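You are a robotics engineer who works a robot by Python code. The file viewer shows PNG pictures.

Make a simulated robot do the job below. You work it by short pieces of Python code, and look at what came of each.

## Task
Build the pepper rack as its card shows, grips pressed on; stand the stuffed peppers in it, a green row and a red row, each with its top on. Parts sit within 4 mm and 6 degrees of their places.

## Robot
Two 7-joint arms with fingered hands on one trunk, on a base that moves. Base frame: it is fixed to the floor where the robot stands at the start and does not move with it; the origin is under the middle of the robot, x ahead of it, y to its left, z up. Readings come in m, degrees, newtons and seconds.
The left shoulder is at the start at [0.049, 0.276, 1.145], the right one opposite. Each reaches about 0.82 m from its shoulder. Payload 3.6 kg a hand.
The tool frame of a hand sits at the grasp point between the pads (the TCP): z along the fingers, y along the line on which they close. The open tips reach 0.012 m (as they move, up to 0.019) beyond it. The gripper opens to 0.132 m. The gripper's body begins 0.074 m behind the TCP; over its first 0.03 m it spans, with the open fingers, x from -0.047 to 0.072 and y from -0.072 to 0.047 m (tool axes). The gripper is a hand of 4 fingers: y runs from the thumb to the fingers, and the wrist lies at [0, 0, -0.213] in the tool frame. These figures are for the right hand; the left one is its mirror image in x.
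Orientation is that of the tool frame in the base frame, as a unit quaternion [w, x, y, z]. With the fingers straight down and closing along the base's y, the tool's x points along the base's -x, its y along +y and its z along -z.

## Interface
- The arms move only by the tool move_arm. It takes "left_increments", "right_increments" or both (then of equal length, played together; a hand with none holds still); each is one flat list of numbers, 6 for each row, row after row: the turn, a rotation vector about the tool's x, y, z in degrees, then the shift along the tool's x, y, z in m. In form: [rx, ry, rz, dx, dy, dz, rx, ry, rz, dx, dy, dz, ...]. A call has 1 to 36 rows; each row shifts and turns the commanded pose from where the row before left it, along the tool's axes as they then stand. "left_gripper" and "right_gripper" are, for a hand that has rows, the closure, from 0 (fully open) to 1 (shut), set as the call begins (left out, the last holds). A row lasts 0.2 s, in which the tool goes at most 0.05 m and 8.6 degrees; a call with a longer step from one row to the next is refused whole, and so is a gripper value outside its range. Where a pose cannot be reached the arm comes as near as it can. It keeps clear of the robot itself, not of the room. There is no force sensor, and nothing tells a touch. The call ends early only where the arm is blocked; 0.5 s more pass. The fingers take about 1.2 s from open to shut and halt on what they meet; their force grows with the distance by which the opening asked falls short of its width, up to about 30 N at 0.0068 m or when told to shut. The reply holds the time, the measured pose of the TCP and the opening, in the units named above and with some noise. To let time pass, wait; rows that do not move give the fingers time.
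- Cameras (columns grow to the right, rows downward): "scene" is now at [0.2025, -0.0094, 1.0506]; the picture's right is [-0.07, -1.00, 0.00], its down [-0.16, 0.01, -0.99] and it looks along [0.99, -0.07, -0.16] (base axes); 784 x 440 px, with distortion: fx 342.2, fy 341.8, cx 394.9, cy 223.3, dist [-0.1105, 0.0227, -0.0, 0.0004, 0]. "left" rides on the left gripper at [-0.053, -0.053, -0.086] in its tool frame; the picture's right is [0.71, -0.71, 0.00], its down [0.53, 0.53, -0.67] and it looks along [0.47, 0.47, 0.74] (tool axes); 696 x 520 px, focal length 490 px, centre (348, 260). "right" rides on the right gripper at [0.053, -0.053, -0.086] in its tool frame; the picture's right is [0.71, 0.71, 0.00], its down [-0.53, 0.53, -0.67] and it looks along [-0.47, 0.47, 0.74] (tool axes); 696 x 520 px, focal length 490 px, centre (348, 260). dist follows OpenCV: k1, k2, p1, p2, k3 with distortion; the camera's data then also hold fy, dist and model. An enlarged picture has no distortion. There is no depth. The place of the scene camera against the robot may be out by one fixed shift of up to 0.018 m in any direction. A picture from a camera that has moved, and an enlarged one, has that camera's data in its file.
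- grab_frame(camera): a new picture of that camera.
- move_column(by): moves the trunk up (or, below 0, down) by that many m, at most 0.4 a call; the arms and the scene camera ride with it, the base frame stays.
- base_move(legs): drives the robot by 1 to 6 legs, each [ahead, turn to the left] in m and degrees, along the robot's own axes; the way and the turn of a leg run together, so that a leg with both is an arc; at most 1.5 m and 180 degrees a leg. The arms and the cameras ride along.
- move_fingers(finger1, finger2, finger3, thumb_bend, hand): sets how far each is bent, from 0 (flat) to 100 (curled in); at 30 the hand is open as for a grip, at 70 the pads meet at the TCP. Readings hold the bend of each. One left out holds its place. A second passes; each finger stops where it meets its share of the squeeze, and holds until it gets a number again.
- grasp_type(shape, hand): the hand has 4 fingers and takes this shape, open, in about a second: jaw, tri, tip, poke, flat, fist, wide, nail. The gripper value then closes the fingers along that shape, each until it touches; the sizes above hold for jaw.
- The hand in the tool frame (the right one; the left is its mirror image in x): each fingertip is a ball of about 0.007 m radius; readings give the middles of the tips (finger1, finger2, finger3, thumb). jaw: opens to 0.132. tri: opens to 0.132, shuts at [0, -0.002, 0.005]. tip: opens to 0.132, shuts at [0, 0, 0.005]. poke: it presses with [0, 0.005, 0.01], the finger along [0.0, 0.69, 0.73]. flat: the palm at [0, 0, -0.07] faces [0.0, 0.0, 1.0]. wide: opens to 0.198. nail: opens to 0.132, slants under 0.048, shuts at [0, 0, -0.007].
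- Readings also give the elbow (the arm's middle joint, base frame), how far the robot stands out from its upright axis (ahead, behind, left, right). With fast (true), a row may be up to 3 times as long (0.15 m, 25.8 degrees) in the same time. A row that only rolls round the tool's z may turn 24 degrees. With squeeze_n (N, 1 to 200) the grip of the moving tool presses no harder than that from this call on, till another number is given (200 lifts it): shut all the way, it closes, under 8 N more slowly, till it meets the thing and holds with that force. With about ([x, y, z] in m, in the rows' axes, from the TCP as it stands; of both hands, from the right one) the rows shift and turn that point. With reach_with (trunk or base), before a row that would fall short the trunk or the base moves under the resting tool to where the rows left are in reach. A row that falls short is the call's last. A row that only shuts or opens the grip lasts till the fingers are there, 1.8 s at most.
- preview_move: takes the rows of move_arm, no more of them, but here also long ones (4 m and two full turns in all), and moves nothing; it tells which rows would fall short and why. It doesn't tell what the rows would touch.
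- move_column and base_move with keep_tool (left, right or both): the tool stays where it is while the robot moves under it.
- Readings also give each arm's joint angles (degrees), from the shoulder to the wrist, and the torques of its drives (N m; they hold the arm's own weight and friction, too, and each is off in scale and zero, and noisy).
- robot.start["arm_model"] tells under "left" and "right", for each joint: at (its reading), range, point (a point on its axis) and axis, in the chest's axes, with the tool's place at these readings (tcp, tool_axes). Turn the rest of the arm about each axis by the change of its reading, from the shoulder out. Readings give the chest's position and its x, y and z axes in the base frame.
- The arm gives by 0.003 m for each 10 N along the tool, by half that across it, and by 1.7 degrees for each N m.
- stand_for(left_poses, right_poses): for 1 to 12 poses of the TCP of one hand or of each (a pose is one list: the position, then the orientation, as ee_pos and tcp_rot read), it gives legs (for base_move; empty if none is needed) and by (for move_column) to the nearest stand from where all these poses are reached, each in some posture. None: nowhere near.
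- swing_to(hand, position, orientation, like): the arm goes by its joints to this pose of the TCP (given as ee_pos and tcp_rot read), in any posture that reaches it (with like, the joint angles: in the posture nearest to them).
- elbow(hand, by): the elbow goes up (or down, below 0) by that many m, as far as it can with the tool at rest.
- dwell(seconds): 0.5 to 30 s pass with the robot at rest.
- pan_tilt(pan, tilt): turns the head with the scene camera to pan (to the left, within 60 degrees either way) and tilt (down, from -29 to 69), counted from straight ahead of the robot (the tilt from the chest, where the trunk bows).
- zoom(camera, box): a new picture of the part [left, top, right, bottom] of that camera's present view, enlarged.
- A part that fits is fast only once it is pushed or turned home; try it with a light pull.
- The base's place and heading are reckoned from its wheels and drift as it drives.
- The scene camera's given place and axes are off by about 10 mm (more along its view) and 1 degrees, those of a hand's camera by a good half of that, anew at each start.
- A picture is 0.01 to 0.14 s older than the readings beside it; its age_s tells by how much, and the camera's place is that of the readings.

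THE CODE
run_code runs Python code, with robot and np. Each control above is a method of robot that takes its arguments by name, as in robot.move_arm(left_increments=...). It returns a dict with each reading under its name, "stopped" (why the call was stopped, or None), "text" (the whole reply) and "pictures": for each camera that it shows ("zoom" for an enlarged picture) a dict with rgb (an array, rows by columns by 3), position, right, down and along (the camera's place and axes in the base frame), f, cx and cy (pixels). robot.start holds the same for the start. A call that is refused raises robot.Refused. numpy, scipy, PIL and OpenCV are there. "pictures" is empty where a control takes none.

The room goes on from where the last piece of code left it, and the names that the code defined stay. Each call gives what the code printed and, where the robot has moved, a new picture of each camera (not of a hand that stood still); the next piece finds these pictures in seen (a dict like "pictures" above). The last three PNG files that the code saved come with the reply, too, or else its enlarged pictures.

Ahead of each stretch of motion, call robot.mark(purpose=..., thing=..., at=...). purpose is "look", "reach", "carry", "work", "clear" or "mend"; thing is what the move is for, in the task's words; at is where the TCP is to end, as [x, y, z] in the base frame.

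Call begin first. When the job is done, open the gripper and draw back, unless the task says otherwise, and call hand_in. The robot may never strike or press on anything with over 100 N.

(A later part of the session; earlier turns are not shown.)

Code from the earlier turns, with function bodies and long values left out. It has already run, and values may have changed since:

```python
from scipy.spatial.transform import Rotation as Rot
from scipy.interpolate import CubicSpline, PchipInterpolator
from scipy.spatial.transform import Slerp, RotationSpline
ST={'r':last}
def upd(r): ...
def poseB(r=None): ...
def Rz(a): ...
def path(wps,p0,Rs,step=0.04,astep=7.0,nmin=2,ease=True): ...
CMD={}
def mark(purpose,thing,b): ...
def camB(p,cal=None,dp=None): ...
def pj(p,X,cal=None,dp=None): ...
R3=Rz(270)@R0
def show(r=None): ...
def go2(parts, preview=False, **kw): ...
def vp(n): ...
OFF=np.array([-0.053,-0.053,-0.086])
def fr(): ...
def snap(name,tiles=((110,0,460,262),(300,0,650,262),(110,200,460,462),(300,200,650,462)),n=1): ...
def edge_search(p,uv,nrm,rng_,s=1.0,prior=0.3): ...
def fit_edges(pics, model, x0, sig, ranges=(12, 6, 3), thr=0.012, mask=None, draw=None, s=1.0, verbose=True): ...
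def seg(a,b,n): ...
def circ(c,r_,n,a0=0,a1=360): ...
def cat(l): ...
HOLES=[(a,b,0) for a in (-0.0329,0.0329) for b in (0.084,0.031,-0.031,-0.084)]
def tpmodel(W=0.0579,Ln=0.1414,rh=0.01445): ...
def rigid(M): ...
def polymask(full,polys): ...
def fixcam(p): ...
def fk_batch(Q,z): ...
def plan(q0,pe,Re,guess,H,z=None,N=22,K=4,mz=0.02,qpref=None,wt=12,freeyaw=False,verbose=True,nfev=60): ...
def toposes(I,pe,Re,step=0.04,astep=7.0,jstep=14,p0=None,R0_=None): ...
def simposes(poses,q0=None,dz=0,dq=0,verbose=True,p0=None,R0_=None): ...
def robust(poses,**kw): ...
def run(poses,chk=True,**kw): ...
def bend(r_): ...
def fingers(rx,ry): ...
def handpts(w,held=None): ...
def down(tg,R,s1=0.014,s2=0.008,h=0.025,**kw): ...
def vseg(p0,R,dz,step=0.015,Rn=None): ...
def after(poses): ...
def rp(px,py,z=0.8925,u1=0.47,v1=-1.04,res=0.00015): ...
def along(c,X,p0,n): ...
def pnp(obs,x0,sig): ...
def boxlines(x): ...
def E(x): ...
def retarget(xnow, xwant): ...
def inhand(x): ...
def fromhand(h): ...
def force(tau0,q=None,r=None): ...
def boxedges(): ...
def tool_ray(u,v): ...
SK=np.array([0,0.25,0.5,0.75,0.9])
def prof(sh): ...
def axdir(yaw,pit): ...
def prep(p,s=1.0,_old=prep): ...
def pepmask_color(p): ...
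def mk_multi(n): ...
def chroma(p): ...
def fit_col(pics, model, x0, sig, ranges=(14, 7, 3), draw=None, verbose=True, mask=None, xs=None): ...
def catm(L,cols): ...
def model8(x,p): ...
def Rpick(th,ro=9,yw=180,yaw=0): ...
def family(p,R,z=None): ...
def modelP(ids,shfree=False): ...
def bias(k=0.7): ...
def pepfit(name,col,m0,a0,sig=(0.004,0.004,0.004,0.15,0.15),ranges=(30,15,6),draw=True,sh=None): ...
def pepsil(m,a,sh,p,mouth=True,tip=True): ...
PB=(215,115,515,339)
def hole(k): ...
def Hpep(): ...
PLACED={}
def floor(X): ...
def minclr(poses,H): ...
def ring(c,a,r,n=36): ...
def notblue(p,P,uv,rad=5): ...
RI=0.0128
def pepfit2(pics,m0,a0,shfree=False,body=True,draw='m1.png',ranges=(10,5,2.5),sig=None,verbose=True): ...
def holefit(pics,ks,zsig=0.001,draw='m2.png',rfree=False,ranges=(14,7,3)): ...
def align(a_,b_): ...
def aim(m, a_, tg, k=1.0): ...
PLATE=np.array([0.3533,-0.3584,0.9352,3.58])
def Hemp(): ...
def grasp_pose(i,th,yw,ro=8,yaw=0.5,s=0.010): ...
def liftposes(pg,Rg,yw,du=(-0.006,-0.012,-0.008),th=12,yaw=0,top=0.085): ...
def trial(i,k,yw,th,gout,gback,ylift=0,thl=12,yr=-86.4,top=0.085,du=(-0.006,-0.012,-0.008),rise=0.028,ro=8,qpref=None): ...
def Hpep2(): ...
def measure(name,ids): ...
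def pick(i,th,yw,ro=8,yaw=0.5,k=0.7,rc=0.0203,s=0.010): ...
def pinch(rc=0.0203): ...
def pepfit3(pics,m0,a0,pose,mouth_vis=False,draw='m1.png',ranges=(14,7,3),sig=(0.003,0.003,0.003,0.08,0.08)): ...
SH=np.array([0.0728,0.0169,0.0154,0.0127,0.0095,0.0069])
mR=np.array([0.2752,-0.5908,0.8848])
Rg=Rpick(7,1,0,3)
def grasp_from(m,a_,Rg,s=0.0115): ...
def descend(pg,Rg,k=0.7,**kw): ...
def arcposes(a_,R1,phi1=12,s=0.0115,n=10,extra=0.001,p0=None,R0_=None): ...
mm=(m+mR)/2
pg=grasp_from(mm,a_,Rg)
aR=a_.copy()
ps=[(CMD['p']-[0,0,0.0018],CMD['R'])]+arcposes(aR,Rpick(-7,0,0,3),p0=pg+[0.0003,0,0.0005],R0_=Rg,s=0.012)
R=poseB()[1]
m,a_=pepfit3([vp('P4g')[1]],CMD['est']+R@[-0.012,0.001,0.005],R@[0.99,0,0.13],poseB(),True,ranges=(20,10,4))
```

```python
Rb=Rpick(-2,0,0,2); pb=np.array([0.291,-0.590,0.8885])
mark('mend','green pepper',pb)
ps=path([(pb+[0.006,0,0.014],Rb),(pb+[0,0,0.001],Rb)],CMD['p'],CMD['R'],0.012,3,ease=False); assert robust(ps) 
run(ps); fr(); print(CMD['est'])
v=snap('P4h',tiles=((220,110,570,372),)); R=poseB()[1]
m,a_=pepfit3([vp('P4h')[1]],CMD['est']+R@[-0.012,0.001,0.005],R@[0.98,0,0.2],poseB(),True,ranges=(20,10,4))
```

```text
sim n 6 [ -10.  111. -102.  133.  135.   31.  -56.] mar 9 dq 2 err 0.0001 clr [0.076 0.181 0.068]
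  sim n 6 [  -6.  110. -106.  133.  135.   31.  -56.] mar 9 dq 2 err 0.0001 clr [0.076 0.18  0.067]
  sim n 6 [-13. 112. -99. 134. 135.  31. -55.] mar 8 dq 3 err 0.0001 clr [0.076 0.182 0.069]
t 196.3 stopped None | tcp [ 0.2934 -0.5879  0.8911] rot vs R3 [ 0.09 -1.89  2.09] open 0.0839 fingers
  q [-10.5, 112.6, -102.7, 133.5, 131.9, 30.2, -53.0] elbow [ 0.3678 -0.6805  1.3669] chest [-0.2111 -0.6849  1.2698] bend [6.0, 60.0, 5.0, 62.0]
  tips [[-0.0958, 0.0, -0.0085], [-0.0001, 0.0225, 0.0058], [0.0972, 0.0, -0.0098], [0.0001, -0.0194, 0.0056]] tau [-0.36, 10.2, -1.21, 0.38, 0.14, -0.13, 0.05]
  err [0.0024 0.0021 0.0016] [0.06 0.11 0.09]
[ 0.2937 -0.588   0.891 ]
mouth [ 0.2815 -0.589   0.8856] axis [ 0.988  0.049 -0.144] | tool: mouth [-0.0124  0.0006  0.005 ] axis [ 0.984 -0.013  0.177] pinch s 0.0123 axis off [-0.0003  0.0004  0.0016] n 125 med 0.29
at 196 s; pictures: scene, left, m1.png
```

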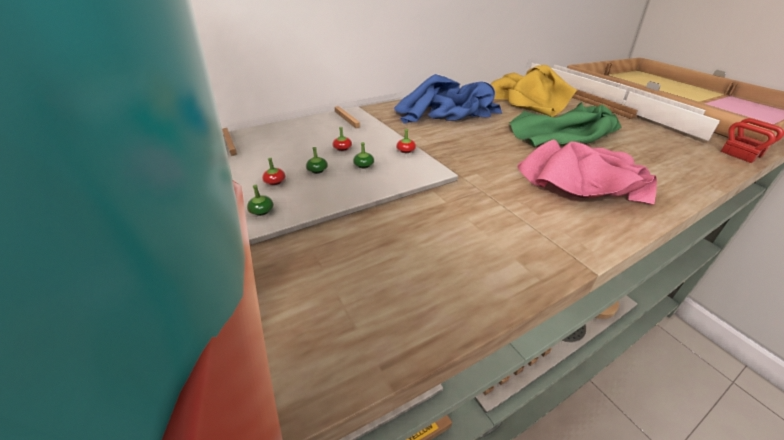

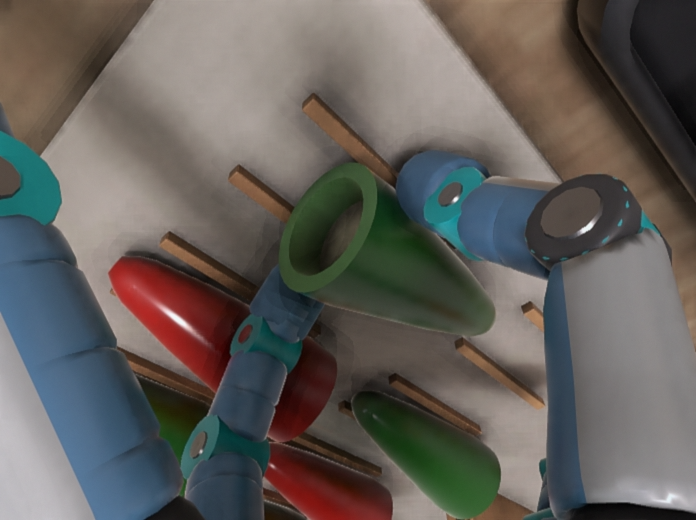

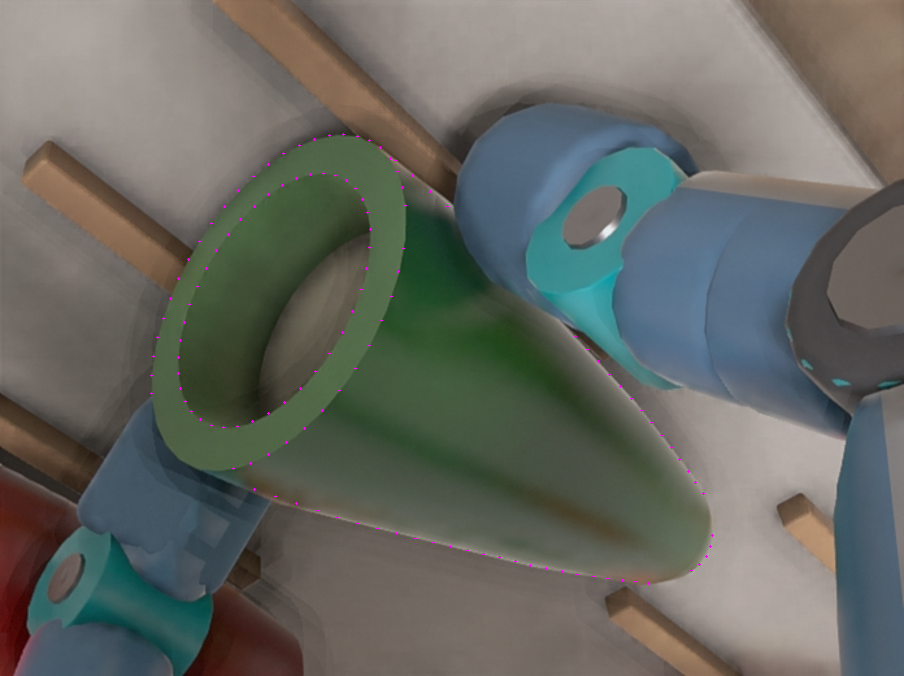

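```python
aR=a_.copy(); p0=CMD['p']-[0,0,0.0018]
full=arcposes(aR,Rpick(-5,0,0,2),p0=p0+[0.001,0,0.001],R0_=CMD['R'],s=0.012,n=13,phi1=14,extra=0.0005)
mark('carry','green pepper',hole(0)+[0,0,0.024])
run([(p0,CMD['R'])]+full[:5],squeeze_n=2.1)
v=snap('P4i',tiles=((220,110,570,372),)); R=poseB()[1]
a0=np.array([np.cos(0.58),0.04,-np.sin(0.58)])
m,a_=pepfit3([vp('P4i')[1]],CMD['est']+R@[0,0.001,0.006]-0.0115*a0,a0,poseB(),True,ranges=(40,20,10,4),sig=(0.003,0.003,0.003,0.3,0.3))
print('tip',m+a_*SH[0],'elev',np.degrees(np.arcsin(-a_[2])))
```

```text
t 197.7 stopped None | tcp [ 0.3015 -0.5885  0.9117] rot vs R3 [ 0.21 -3.08  2.09] open 0.0862 fingers
  q [-11.1, 117.1, -103.1, 135.3, 128.3, 29.6, -50.1] elbow [ 0.3623 -0.6876  1.3903] chest [-0.2113 -0.6851  1.2698] bend [3.0, 61.0, 5.0, 62.0]
  tips [[-0.0976, 0.0005, -0.0112], [-0.0001, 0.0225, 0.0058], [0.0972, 0.0, -0.0098], [0.0009, -0.022, 0.006]] tau [-1.18, 9.8, -2.14, 0.12, 0.06, -0.17, 0.09]
  err [0.0008 0.0011 0.0003] [0.15 0.05 0.09]
mouth [ 0.2918 -0.5893  0.9113] axis [ 0.823  0.04  -0.566] | tool: mouth [-0.0099  0.0001 -0.0002] axis [ 0.792 -0.009  0.61 ] pinch s 0.0113 axis off [-0.0009  0.      0.0012] n 111 med 0.3
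tip [ 0.3518 -0.5863  0.8701] elev 34.50129148877613
at 198 s; pictures: scene, left, m1.png
```

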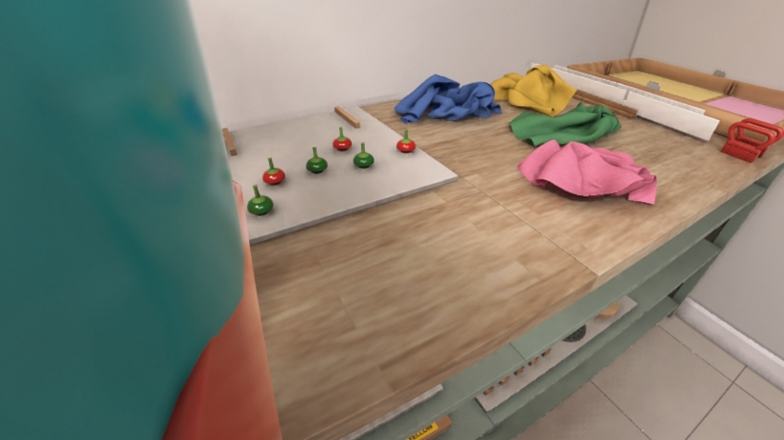

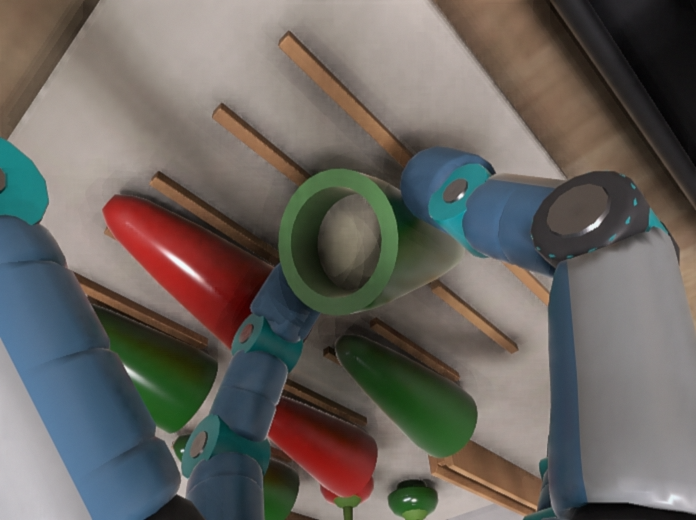

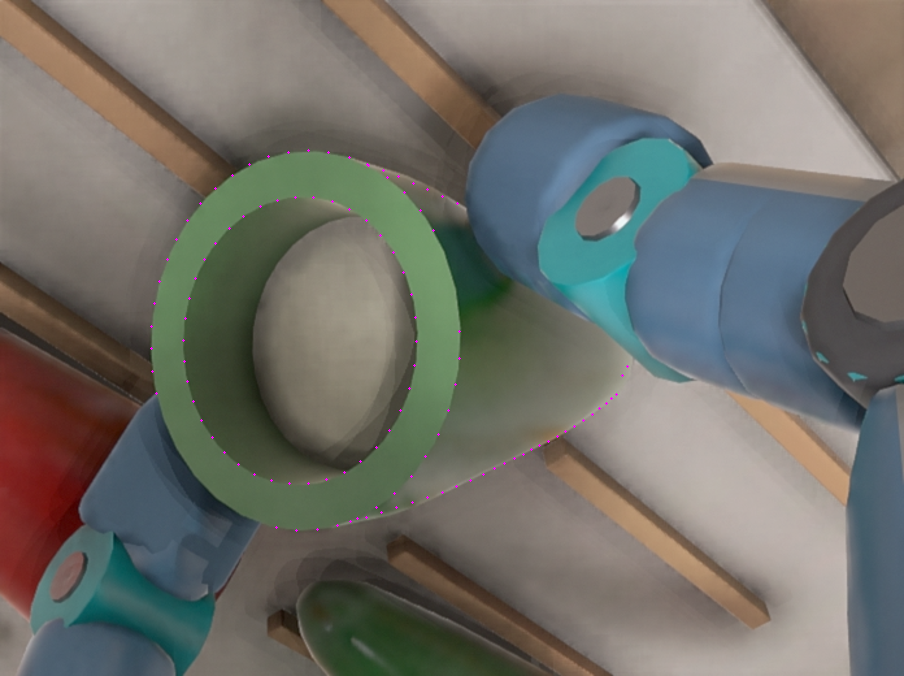

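```python
run(full[5:]); v=snap('P4j',tiles=(PB,)); R=poseB()[1]
a0=np.array([0.27,0.0,-0.96])
m,a_=pepfit3([vp('P4j')[1]],CMD['est']+R@[0,0.001,0.006]-0.0105*a0,a0,poseB(),True,ranges=(40,20,10,4),sig=(0.003,0.003,0.003,0.3,0.3))
print('tip',m+a_*SH[0],'elev',np.degrees(np.arcsin(-a_[2])))
```

```text
t 199.8 stopped None | tcp [ 0.3345 -0.5874  0.9348] rot vs R3 [ 0.14 -5.17  2.  ] open 0.0862 fingers
  q [-10.6, 122.8, -103.9, 133.0, 118.5, 26.0, -39.7] elbow [ 0.3492 -0.6918  1.4174] chest [-0.2112 -0.685   1.2698] bend [3.0, 61.0, 5.0, 62.0]
  tips [[-0.0976, 0.0005, -0.0112], [-0.0001, 0.0225, 0.0058], [0.0972, 0.0, -0.0098], [0.0009, -0.022, 0.006]] tau [-0.51, 9.52, -2.04, -0.57, 0.04, -0.14, 0.08]
  err [0.0011 0.0006 0.0009] [ 0.06 -0.17  0.  ]
mouth [ 0.3329 -0.5891  0.9386] axis [ 0.276 -0.246 -0.929] | tool: mouth [-0.0018  0.002  -0.004 ] axis [0.183 0.256 0.949] pinch s 0.0089 axis off [-0.0002  0.0043 -0.0011] n 48 med 1.49
tip [ 0.353  -0.6069  0.871 ] elev 68.3163035614215
at 200 s; pictures: scene, left, m1.png
```

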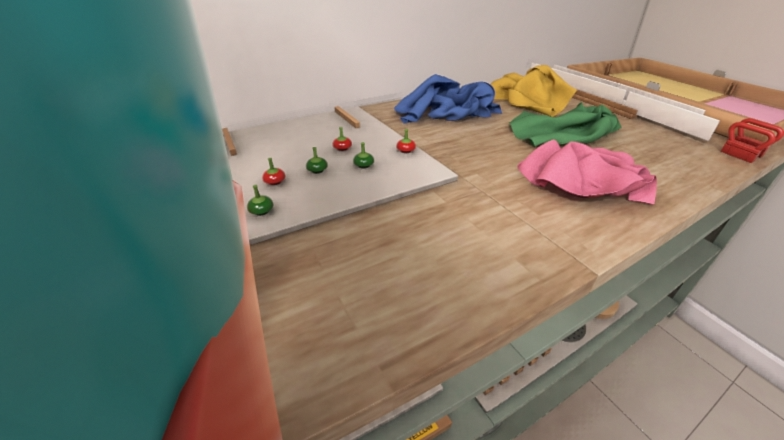

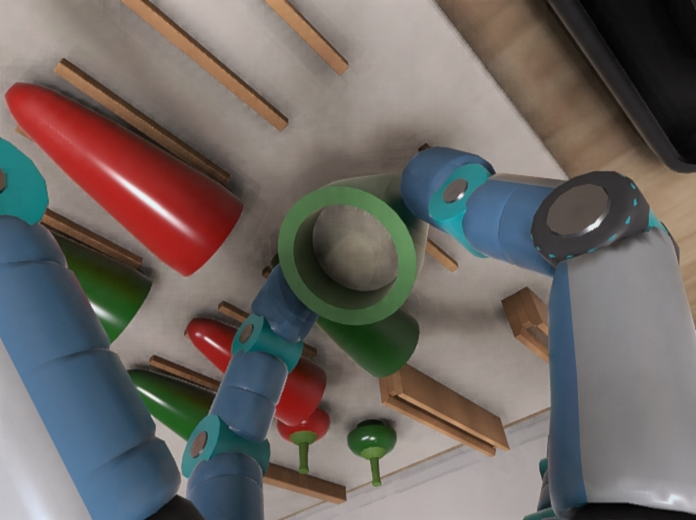

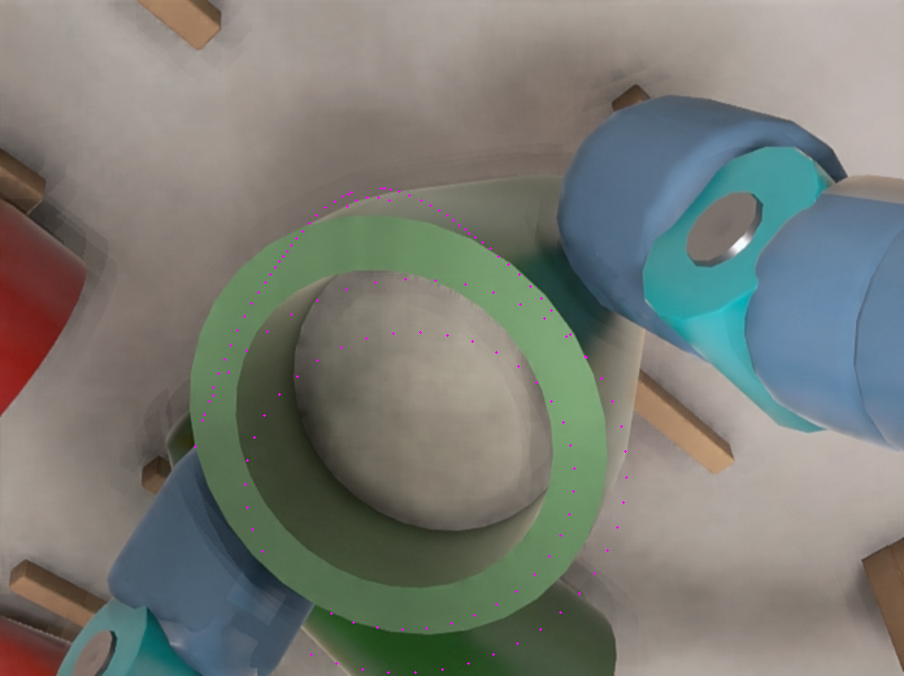

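```python
def ringscore(p,m,a_):
    sc=0
    for r_ in (SH[1],RI):
        P,T=ring(m,a_,r_,48); uv=pj(p,P); tg=pj(p,T)-uv; tg/=np.linalg.norm(tg,axis=1)[:,None]; nr=np.stack([-tg[:,1],tg[:,0]],1)
        t,st=edge_search(p,uv,nr,3.0); sc+=np.minimum(st,0.03).sum()
    return sc
def inhandfit(p,sg,phis=range(-15,85,5),draw='m1.png',body=True):
    R=poseB()[1]; t=camB(p,np.zeros(6))[0]-R@OFF; C=[]
    for ph in phis:
        at=np.array([sg*np.sin(np.radians(ph)),0.01,np.cos(np.radians(ph))])
        for s in (0.007,0.0095,0.012):
            for d in (-0.001,0.001,0.003):
                for y in (-0.001,0.001):
                    mt=np.array([0,y,0.0055])-s*at+d*np.array([-sg*at[2],0,abs(at[0])]); C.append((ringscore(p,t+R@mt,R@at),mt,at))
    C.sort(key=lambda c:-c[0]); out=[]
    for sc,mt,at in C[:4]:
        m,a_,x=pepfit2([p],t+R@mt,R@at,body=False,draw=None,ranges=(10,5,2.5),verbose=False); out.append((ringscore(p,m,a_),m,a_))
    sc,m,a_=max(out,key=lambda c:c[0])
    m,a_=pepfit3([p],m,a_,poseB(),True,draw=draw,ranges=(4,2.5)) if body else pepfit2([p],m,a_,body=False,draw=draw,ranges=(2.5,))[:2]
    at=R.T@a_; print('  score',round(sc,2),'from plumb',np.degrees(np.arccos(-a_[2])).round(1),'in hand',np.degrees(np.arctan2(sg*at[0],at[2])).round(1),'tip',(m+a_*SH[0]).round(4))
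    return m,a_
m,a_=inhandfit(vp('P4j')[1],1)
```

```text
mouth [ 0.3285 -0.5872  0.9371] axis [ 0.558  0.025 -0.829] | tool: mouth [-0.0063 -0.     -0.0029] axis [ 0.482 -0.005  0.876] pinch s 0.0104 axis off [-0.0013 -0.0001  0.0007] n 107 med 0.3
  score 2.78 from plumb 34.0 in hand 28.8 tip [ 0.3692 -0.5853  0.8767]
at 200 s; pictures: m1.png
```

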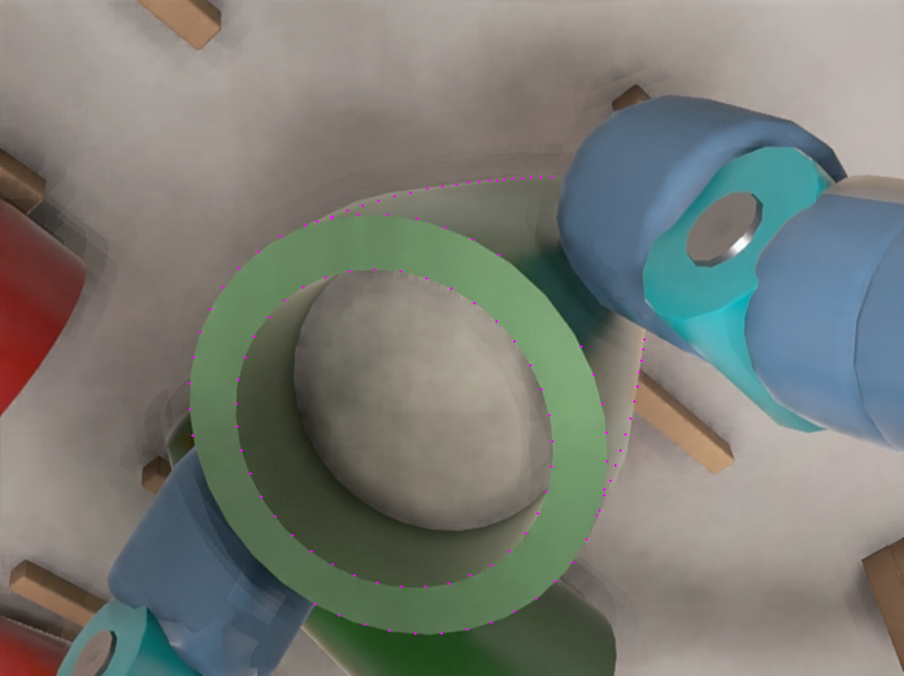

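```python
ps=path([(CMD['p']+[0.004,0,-0.001],Rpick(-8,0,0,2))],CMD['p'],CMD['R'],0.002,1,ease=False); assert robust(ps)
run(ps,squeeze_n=2.0); v=snap('P4k',tiles=(PB,)); m,a_=inhandfit(v['tiles'][0],1)
```

```text
sim n 4 [ -12.  120. -102.  134.  129.   30.  -49.] mar 10 dq 2 err 0.0 clr [0.095 0.199 0.062]
  sim n 4 [  -8.  120. -106.  134.  130.   30.  -51.] mar 10 dq 2 err 0.0 clr [0.095 0.198 0.061]
  sim n 4 [-15. 121. -99. 134. 128.  30. -47.] mar 10 dq 2 err 0.0 clr [0.095 0.2   0.063]
t 201.0 stopped None | tcp [ 0.3393 -0.5878  0.9348] rot vs R3 [ 0.17 -7.98  2.02] open 0.0875 fingers
  q [-11.7, 122.1, -103.2, 134.3, 125.6, 29.6, -46.4] elbow [ 0.3508 -0.6934  1.4168] chest [-0.2112 -0.685   1.2698] bend [0.0, 61.0, 5.0, 61.0]
  tips [[-0.0981, -0.0002, -0.0123], [-0.0001, 0.0225, 0.0058], [0.0972, 0.0, -0.0098], [0.0005, -0.0218, 0.0042]] tau [-1.61, 10.57, -2.13, -0.11, 0.05, 0.02, 0.0]
  err [0.0019 0.0001 0.0019] [0.03 0.02 0.02]
mouth [ 0.333  -0.5876  0.9377] axis [ 0.507  0.04  -0.861] | tool: mouth [-0.0051  0.     -0.0039] axis [ 0.383 -0.022  0.923] pinch s 0.0107 axis off [-0.001  -0.0002  0.0004] n 115 med 0.32
  score 2.74 from plumb 30.5 in hand 22.5 tip [ 0.3699 -0.5847  0.875 ]
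at 201 s; pictures: scene, left, m1.png
```

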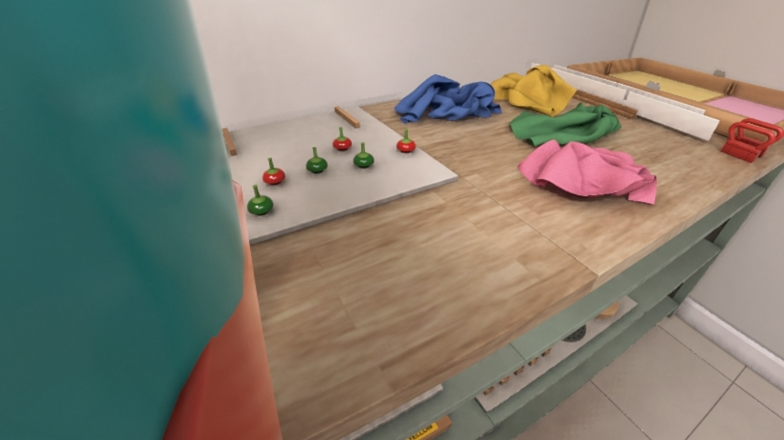

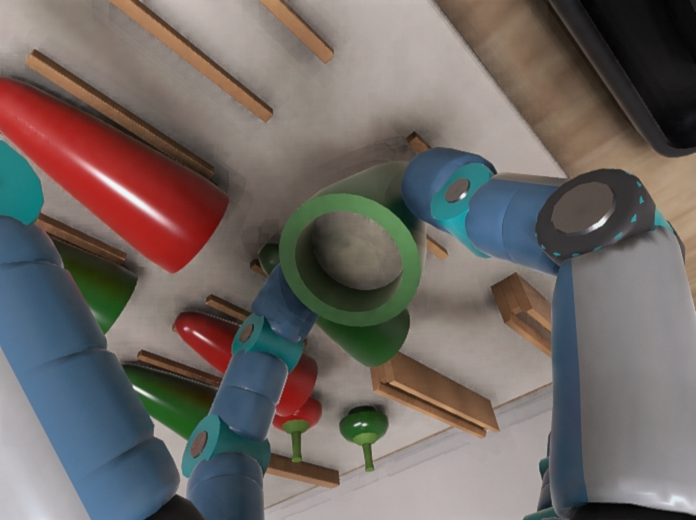

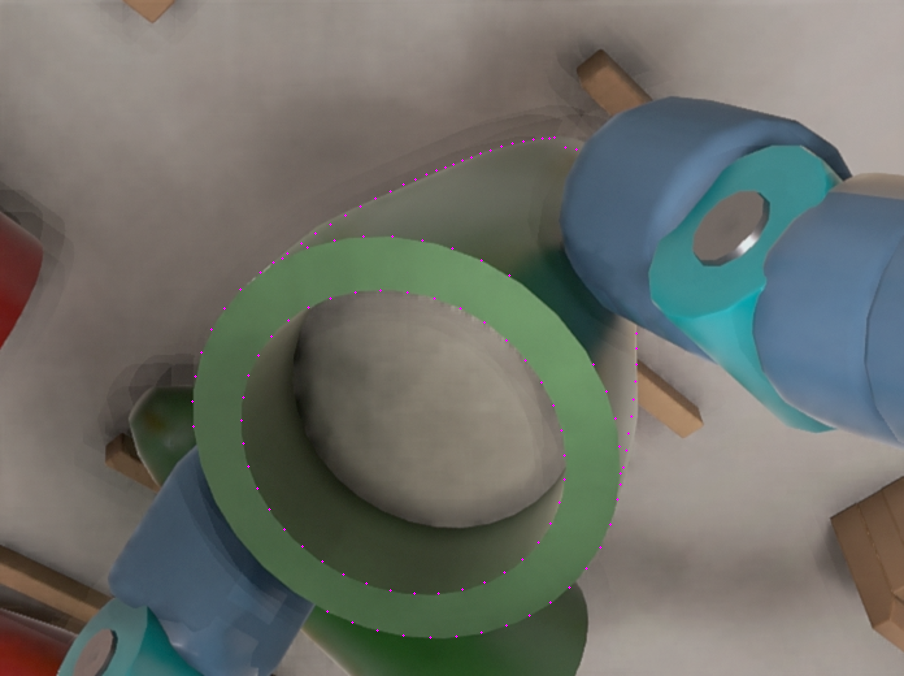

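```python
def tool_pep(m,a_):
    R=poseB()[1]; return R.T@(m-CMD['est']),R.T@a_
mt,at=tool_pep(m,a_); print(mt,at)
def Hheld(mt,at): return np.vstack([mt+at*0.0728+[0,0,0.002],Hpep2()[1:]])
def carry_plan(k,mt,at,gback,yr=-86.4,up=(0,0,0.03),Rup=None,tilt=0,hz=0.014):
    p1=CMD['p']+up; R1=CMD['R'] if Rup is None else Rup
    ps0=path([(p1,R1)],CMD['p'],CMD['R'],0.014,4,ease=False); q=after(ps0)
    Re=Rz(yr)@R3@Rot.from_rotvec([0,tilt,0],degrees=True).as_matrix(); pe=hole(k)+[0,0,hz]-Re@(mt+at*(0.0728+hz*0))
    pe=pe-np.r_[(Re@at)[:2]*hz/abs((Re@at)[2]),0]
    I=plan(q,pe,Re,gback,Hheld(mt,at),mz=0.018); ps=ps0+toposes(I,pe,Re,step=0.035,p0=p1,R0_=R1)
    ok=robust(ps); print(' ok',ok,'clr',minclr(ps,Hheld(mt,at))); print(np.c_[I['p'],I['Q'].round(0)][::3].round(3)); return ps
ps=carry_plan(0,mt,at,[[-20,130,-110,115,60,50,-30],[-44,90,-132,85,88,80,-89]],up=(-0.002,0,0.032),Rup=Rpick(2,0,0,-4))
```

```text
[-0.0051  0.     -0.0039] [ 0.3832 -0.0219  0.9234]
plan end [ -48.   77. -128.   80.   92.   83.  -99.] {'hor': 0.358, 'zc': -0.008, 'card': 0.081, 'hcard': 0.115, 'wall': 0.18, 'shelf': 0.034, 'mar': 13.19, 'tilt': 10.626, 'sv': 0.045, 'len': 0.376, 'err': 0.0, 'cost': 10.996}
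  sim n 19 [ -47.   77. -130.   80.   93.   84.  -99.] mar 10 dq 19 err 0.0 clr [0.08  0.178 0.034]
  sim n 19 [ -45.   76. -132.   79.   94.   84.  -99.] mar 9 dq 20 err 0.0 clr [0.081 0.177 0.032]
  sim n 19 [ -49.   78. -127.   80.   91.   83.  -99.] mar 10 dq 18 err 0.0 clr [0.079 0.179 0.037]
 ok True clr [-0.027 -0.018 -0.008 -0.001  0.02   0.023  0.014  0.024  0.05   0.043  0.034  0.022  0.017  0.019  0.028  0.027  0.022  0.015  0.01 ]
[[   0.335   -0.588    0.965  -10.     128.    -104.     130.      83.      20.     -11.   ]
 [   0.337   -0.532    1.003  -14.     125.    -120.     126.      78.      45.     -21.   ]
 [   0.333   -0.488    1.042  -18.     125.    -127.     123.      72.      53.     -27.   ]
 [   0.333   -0.442    1.053  -21.     123.    -128.     118.      67.      51.     -31.   ]
 [   0.327   -0.394    1.042  -23.     112.    -132.     107.      65.      57.     -37.   ]
 [   0.316   -0.353    1.032  -29.     100.    -134.     100.      72.      68.     -56.   ]
 [   0.315   -0.306    1.03   -38.      91.    -132.      94.      84.      76.     -80.   ]
 [   0.314   -0.262    1.018  -45.      81.    -129.      84.      91.      82.     -95.   ]]
at 201 s; pictures: none, as the robot has not moved
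```

```python
run(ps,squeeze_n=6)
v=snap('Q4',tiles=(PB,(200,60,560,330))); m,a_=inhandfit(v['tiles'][0],1); mt,at=tool_pep(m,a_)
```

```text
t 205.1 stopped None | tcp [ 0.3117 -0.2463  1.0126] rot vs R3 [ -0.25   0.05 -86.41] open 0.0875 fingers
  q [-53.3, 79.1, -120.3, 78.8, 88.5, 80.7, -98.6] elbow [ 0.344  -0.5311  1.2754] chest [-0.212  -0.6826  1.2704] bend [0.0, 62.0, 5.0, 61.0]
  tips [[-0.0981, -0.0002, -0.0123], [0.0003, 0.02, 0.0052], [0.0972, 0.0, -0.0098], [-0.0002, -0.0231, 0.0065]] tau [-11.0, 8.21, -5.25, -0.61, 0.04, -0.06, 0.1]
  err [0.0002 0.0019 0.0001] [-0.13  0.19 -0.01]
mouth [ 0.314  -0.242   1.0166] axis [-0.011 -0.337 -0.942] | tool: mouth [-0.0046 -0.0024 -0.004 ] axis [0.334 0.029 0.942] pinch s 0.0106 axis off [-0.0011 -0.0021  0.0004] n 110 med 0.32
  score 2.8 from plumb 19.7 in hand 19.5 tip [ 0.3132 -0.2666  0.9481]
at 205 s; pictures: scene, left, m1.png
```

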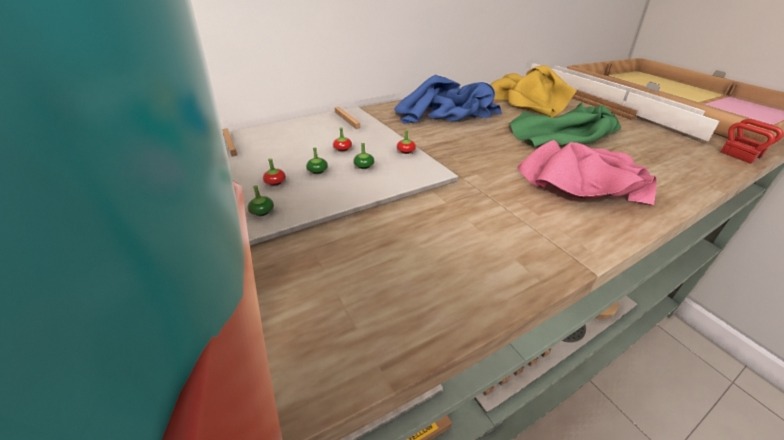

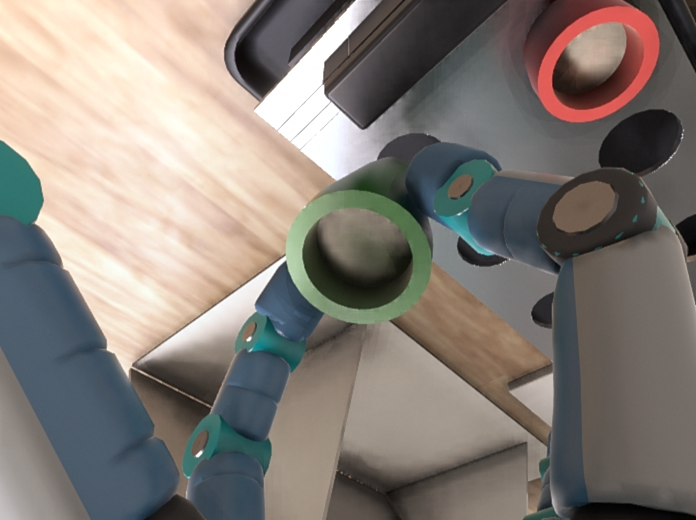

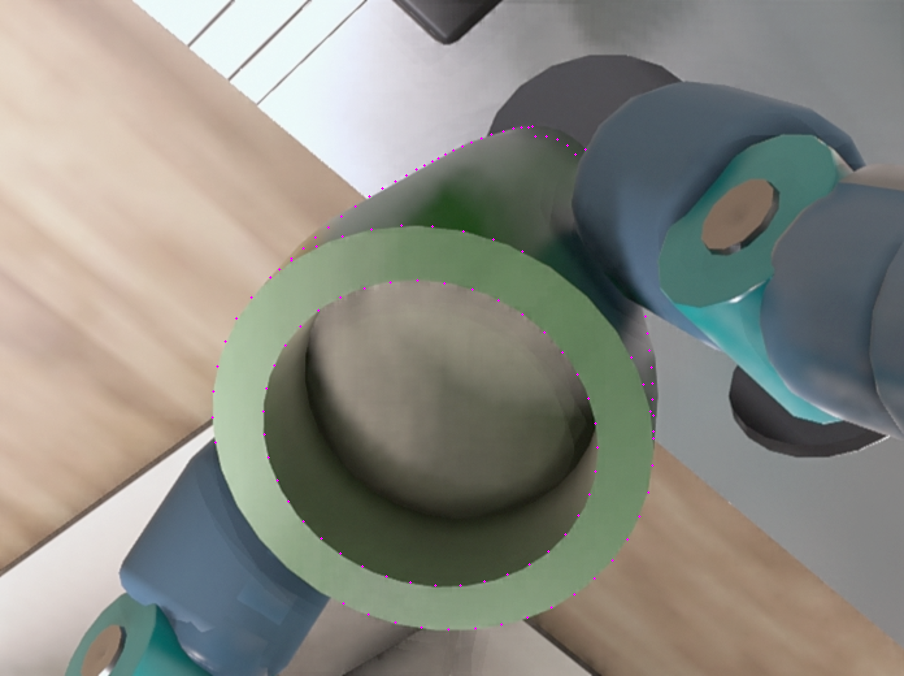

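```python
v=snap('Q4',tiles=(PB,(340,40,696,306))); pics=vp('Q4')
xh=holefit([pics[2],pics[1]],[0,5,1],draw=None,zsig=0.0003); hk=xh[:3]+Rz(xh[3])@np.array(HOLES[0]); print(hk,hole(0))
def Rad(s): return float(CubicSpline(SK*SH[0],SH[1:6],bc_type='natural')(s))
def rimpath(m,a_,hk,k=0.8,Hend=0.0225,over=0.0):
    R=poseB()[1]; t=CMD['est']; s=(t+0.0055*R[:,2]-m)@a_; A=m+s*a_; off=t-A-k*(t-CMD['p'])
    d=np.r_[a_[:2],0]; tn=np.linalg.norm(d)/-a_[2]; d/=np.linalg.norm(d); W=lambda x,H:(hk+x*d+[0,0,H]+off,CMD['R'])
    x3=0.0146-Rad(s+0.036)+over
    return path([W(-0.041*tn,0.041),W((-0.041*tn+x3)/2,0.0385),W(x3,0.036),W(0.0003,Hend)],CMD['p'],CMD['R'],0.008,4,ease=False)
hk=(hk+hole(0))/2
ps=rimpath(m,a_,hk); print(np.array([p for p,R in ps]).round(4)); assert robust(ps)
run(ps,squeeze_n=4)
v=snap('Q4b',tiles=(PB,(340,130,696,396))); m,a_=inhandfit(v['tiles'][0],1,range(-15,25,5),body=False)
```

```text
fit [ 0.353  -0.3582  0.9356  3.623   0.0145] sd [0.0001 0.0001 0.0002 0.0629 0.    ] n 85 inl 83 med 0.29
[ 0.3149 -0.2765  0.9356] [ 0.3152 -0.2766  0.9352]
[[ 0.3122 -0.2496  1.0031]
 [ 0.3127 -0.2525  0.9951]
 [ 0.313  -0.2565  0.9888]
 [ 0.3132 -0.2612  0.9842]
 [ 0.3132 -0.2666  0.9813]
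 [ 0.3129 -0.2743  0.9795]
 [ 0.3126 -0.2822  0.9776]
 [ 0.3126 -0.2821  0.9727]
 [ 0.3127 -0.2791  0.9637]]
  sim n 9 [ -46.   81. -119.   85.   90.   72. -101.] mar 14 dq 2 err 0.0 clr [0.082 0.197 0.201]
  sim n 9 [ -43.   80. -123.   85.   92.   73. -101.] mar 16 dq 2 err 0.0 clr [0.083 0.197 0.206]
  sim n 9 [ -48.   82. -115.   86.   88.   71. -101.] mar 11 dq 2 err 0.0 clr [0.082 0.197 0.197]
t 207.2 stopped None | tcp [ 0.3141 -0.2786  0.9634] rot vs R3 [ -0.1    0.15 -86.25] open 0.0875 fingers
  q [-46.8, 81.7, -118.0, 84.6, 89.0, 72.4, -100.3] elbow [ 0.3547 -0.552   1.2664] chest [-0.2119 -0.6826  1.2704] bend [0.0, 61.0, 5.0, 61.0]
  tips [[-0.0981, -0.0002, -0.0123], [0.0, 0.0209, 0.0049], [0.0972, 0.0, -0.0098], [-0.0002, -0.0231, 0.0065]] tau [-9.15, 9.04, -5.22, -0.58, 0.16, -0.13, 0.03]
  err [ 0.0014  0.0005 -0.0003] [0.03 0.16 0.15]
mouth [ 0.3165 -0.2767  0.9683] axis [-0.003 -0.074 -0.997] tilt 4.3 | tool: mouth [-0.0015 -0.0018 -0.0045] axis [0.075 0.005 0.997] n 76 med 0.14 []
  score 2.8 from plumb 4.3 in hand 4.3 tip [ 0.3163 -0.2821  0.8957]
at 207 s; pictures: scene, left, m1.png
```

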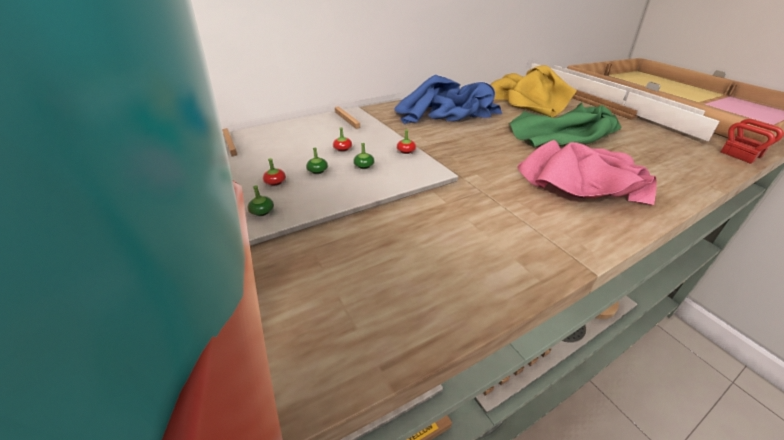

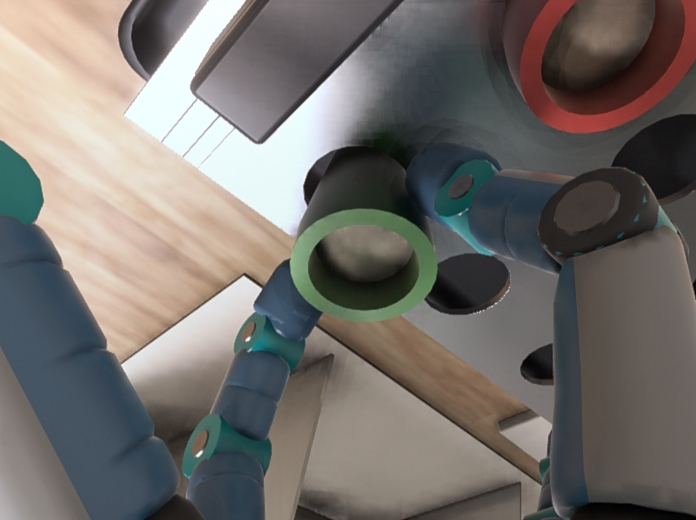

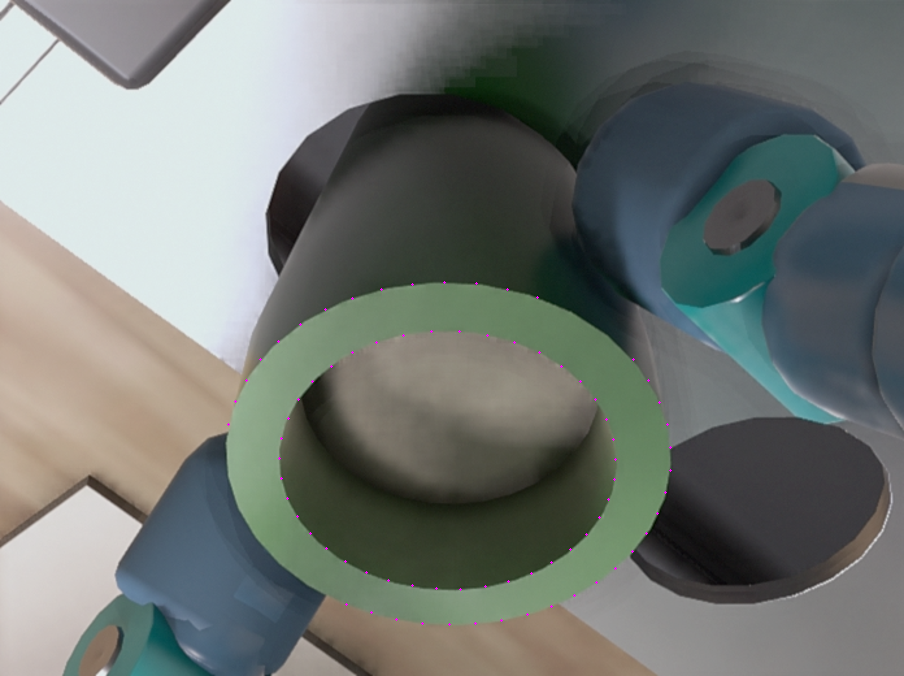

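```python
def seat(m,a_,hk,h=0.0255,k=0.6,sq=20):
    pt,Rt=aim(m,a_,hk+[0,0,h],k); ps=path([(pt,Rt)],CMD['p'],CMD['R'],0.003,1.6,ease=False); run(ps,squeeze_n=sq) if sq else run(ps)
def release(r2=0.0265,rt=0.0265,**kw):
    upd(robot.move_fingers(finger2=bend(r2),thumb_bend=bend(rt),hand='left',**kw)); show()
def seated(name,k,ks):
    v=snap(name,tiles=(PB,(170,180,530,450),(340,130,696,396))); pics=vp(name)
    xh=holefit(pics[1:],ks,draw=None,zsig=0.0004) if ks else PLATE; hk=xh[:3]+Rz(xh[3])@np.array(HOLES[k])
    best=max(((ringscore(pics[1],hk+[dx,dy,0.021+dz],np.array([0,0,-1.])),hk+[dx,dy,0.021+dz]) for dx in np.arange(-3,4)*0.001 for dy in np.arange(-3,4)*0.001 for dz in (-0.0015,0,0.0015)),key=lambda c:c[0])
    m,a_,x=pepfit2([pics[1]],best[1],[0,0,-1],body=False,ranges=(10,5,2.5),verbose=False)
    print('SEATED',k,'tilt',np.degrees(np.arccos(-a_[2])).round(1),a_.round(3),'mouth-hole',(m-hk).round(4),'score',round(ringscore(pics[1],m,a_),2)); return m,a_
pics=vp('Q4b'); xh=holefit(pics[1:],[0,5,1],draw=None,zsig=0.0003); hk=xh[:3]+Rz(xh[3])@np.array(HOLES[0]); print(hk)
seat(m,a_,hk,sq=8); v=snap('Q4c',tiles=(PB,)); m,a_=inhandfit(v['tiles'][0],1,range(-10,15,5),body=False,draw=None)
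release(); m,a_=seated('Q4d',0,[5,1]); PLACED[0]=0.958
```

```text
fit [ 0.3529 -0.3584  0.9349  3.6491  0.0146] sd [0.0001 0.0001 0.0001 0.0716 0.    ] n 80 inl 77 med 0.21
[ 0.3148 -0.2766  0.9349]
t 208.4 stopped None | tcp [ 0.3132 -0.2786  0.9559] rot vs R3 [  3.61   3.27 -86.17] open 0.0875 fingers
  q [-41.4, 82.5, -122.0, 87.9, 92.5, 67.1, -102.4] elbow [ 0.36   -0.5621  1.2629] chest [-0.2118 -0.6838  1.2739] bend [0.0, 62.0, 5.0, 61.0]
  tips [[-0.0981, -0.0002, -0.0123], [-0.0001, 0.0203, 0.0061], [0.0972, 0.0, -0.0098], [-0.0002, -0.0231, 0.0065]] tau [-9.02, 10.51, -5.37, -0.72, 0.24, -0.1, 0.04]
  err [ 0.0013 -0.0001  0.0001] [0.15 0.07 0.19]
mouth [ 0.3148 -0.2759  0.9601] axis [-0.011 -0.041 -0.999] tilt 2.4 | tool: mouth [-0.002  -0.0017 -0.0046] axis [0.117 0.02  0.993] n 76 med 0.16 []
  score 2.75 from plumb 2.4 in hand 6.7 tip [ 0.314  -0.2789  0.8874]
t 209.5 stopped None | tcp [ 0.3134 -0.2785  0.956 ] rot vs R3 [  3.61   3.27 -86.17] open 0.0886 fingers
  q [-41.4, 82.5, -122.0, 87.8, 92.5, 67.1, -102.4] elbow [ 0.36   -0.5621  1.2629] chest [-0.2118 -0.6838  1.2739] bend [0.0, 59.0, 5.0, 58.0]
  tips [[-0.0981, -0.0002, -0.0123], [-0.0001, 0.0265, 0.005], [0.0972, 0.0, -0.0098], [-0.0001, -0.0268, 0.0059]] tau [-8.9, 9.34, -5.33, -0.49, 0.14, -0.16, 0.07]
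fit [ 0.3527 -0.3573  0.9358  3.6962  0.0145] sd [0.0001 0.0002 0.0002 0.1324 0.    ] n 99 inl 97 med 0.18
SEATED 0 tilt 8.7 [-0.145 -0.043 -0.988] mouth-hole [ 0.0022 -0.0006  0.0202] score 2.81
at 210 s; pictures: scene, left, m1.png
```

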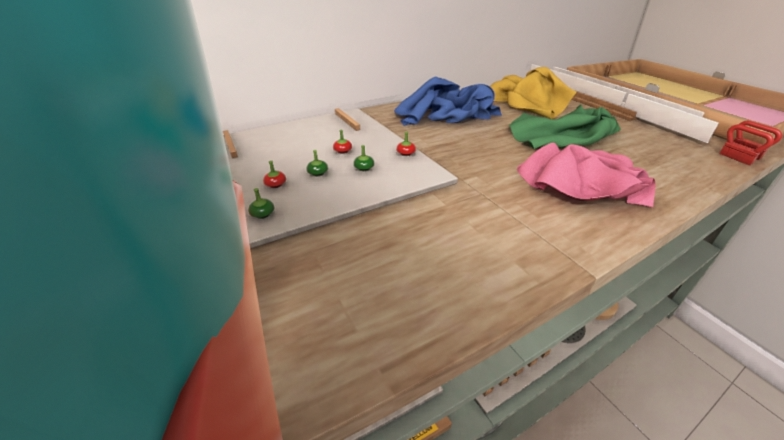

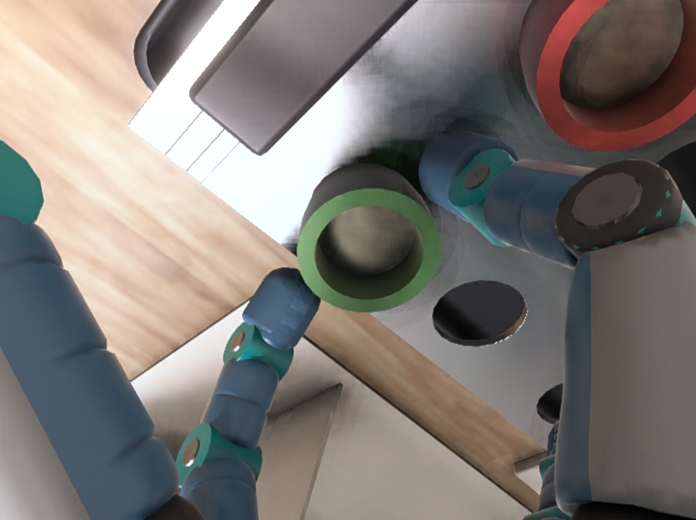

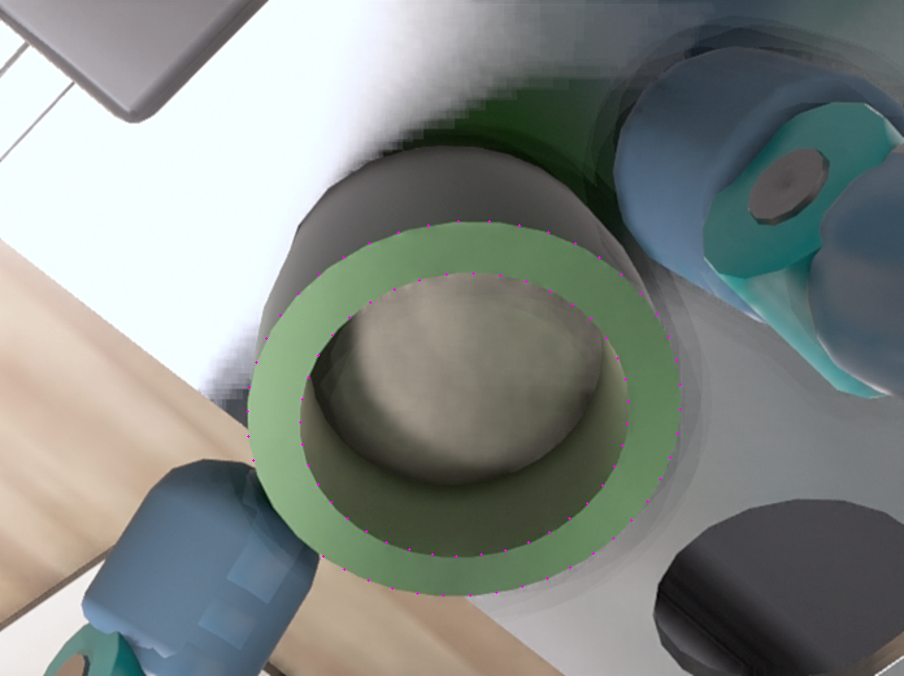

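```python
v=snap('Q4d',tiles=(PB,(340,130,696,396))); pics=vp('Q4d')
m,a_,x=pepfit2([pics[1]],m,a_,body=False,draw=None)
mt,at=tool_pep(m,a_); R=poseB()[1]; dn=R.T@np.array([0,0,-1.])
piv=mt+at*(0.021-0.0023); print('pivot tool',piv,'down in tool',dn.round(3))
for nm,ax in (('now',at),('upright',dn)):
    lam=(0.0057-piv[2])/ax[2]; c=piv+lam*ax; s=0.0187+lam; print(nm,'axis at finger level',c.round(4),'s',round(s,4),'R',round(Rad(s),4))
print(ST['r']['left_fingertips'])
```

```text
mouth [ 0.3167 -0.2762  0.956 ] axis [-0.145 -0.044 -0.988] tilt 8.7 | tool: mouth [-0.0013 -0.0033 -0.0004] axis [0.11  0.154 0.982] n 84 med 0.29 []
pivot tool [ 0.0008 -0.0004  0.018 ] down in tool [0.077 0.006 0.997]
now axis at finger level [-0.0006 -0.0024  0.0057] s 0.0062 R 0.0165
upright axis at finger level [-0.0001 -0.0005  0.0057] s 0.0064 R 0.0165
[[-0.0981, -0.0002, -0.0123], [-0.0001, 0.0265, 0.005], [0.0972, 0.0, -0.0098], [-0.0001, -0.0268, 0.0059]]
at 210 s; pictures: 499_zoom.png, 500_zoom.png
```

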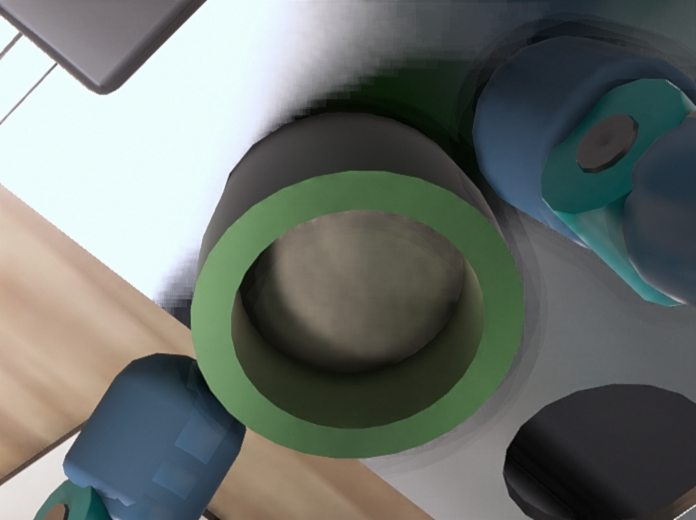

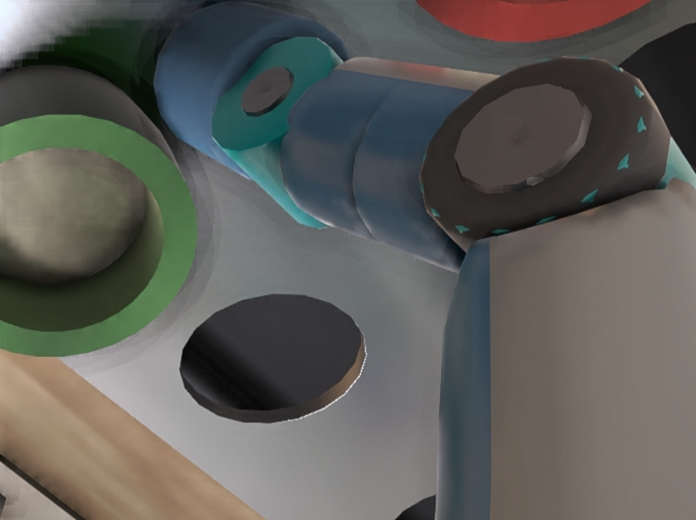

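```python
mark('mend','green pepper',CMD['p'])
upd(robot.move_fingers(thumb_bend=bend(0.0228),hand='left')); show()
m,a_=seated('Q4e',0,[5,1])
```

```text
t 210.8 stopped None | tcp [ 0.3134 -0.2785  0.956 ] rot vs R3 [  3.61   3.27 -86.17] open 0.0872 fingers
  q [-41.4, 82.5, -122.0, 87.8, 92.5, 67.1, -102.3] elbow [ 0.36   -0.5621  1.2629] chest [-0.2117 -0.6837  1.2739] bend [0.0, 58.0, 5.0, 59.0]
  tips [[-0.0981, -0.0002, -0.0123], [-0.0001, 0.0265, 0.005], [0.0972, 0.0, -0.0098], [0.0004, -0.0234, 0.0053]] tau [-8.92, 9.36, -5.38, -0.47, 0.08, -0.17, 0.05]
fit [ 0.3527 -0.3573  0.9358  3.7682  0.0145] sd [0.0001 0.0002 0.0002 0.1108 0.    ] n 96 inl 96 med 0.31
SEATED 0 tilt 2.1 [ 0.035 -0.01  -0.999] mouth-hole [-0.0013 -0.0011  0.0195] score 2.85
at 211 s; pictures: scene, m1.png
```

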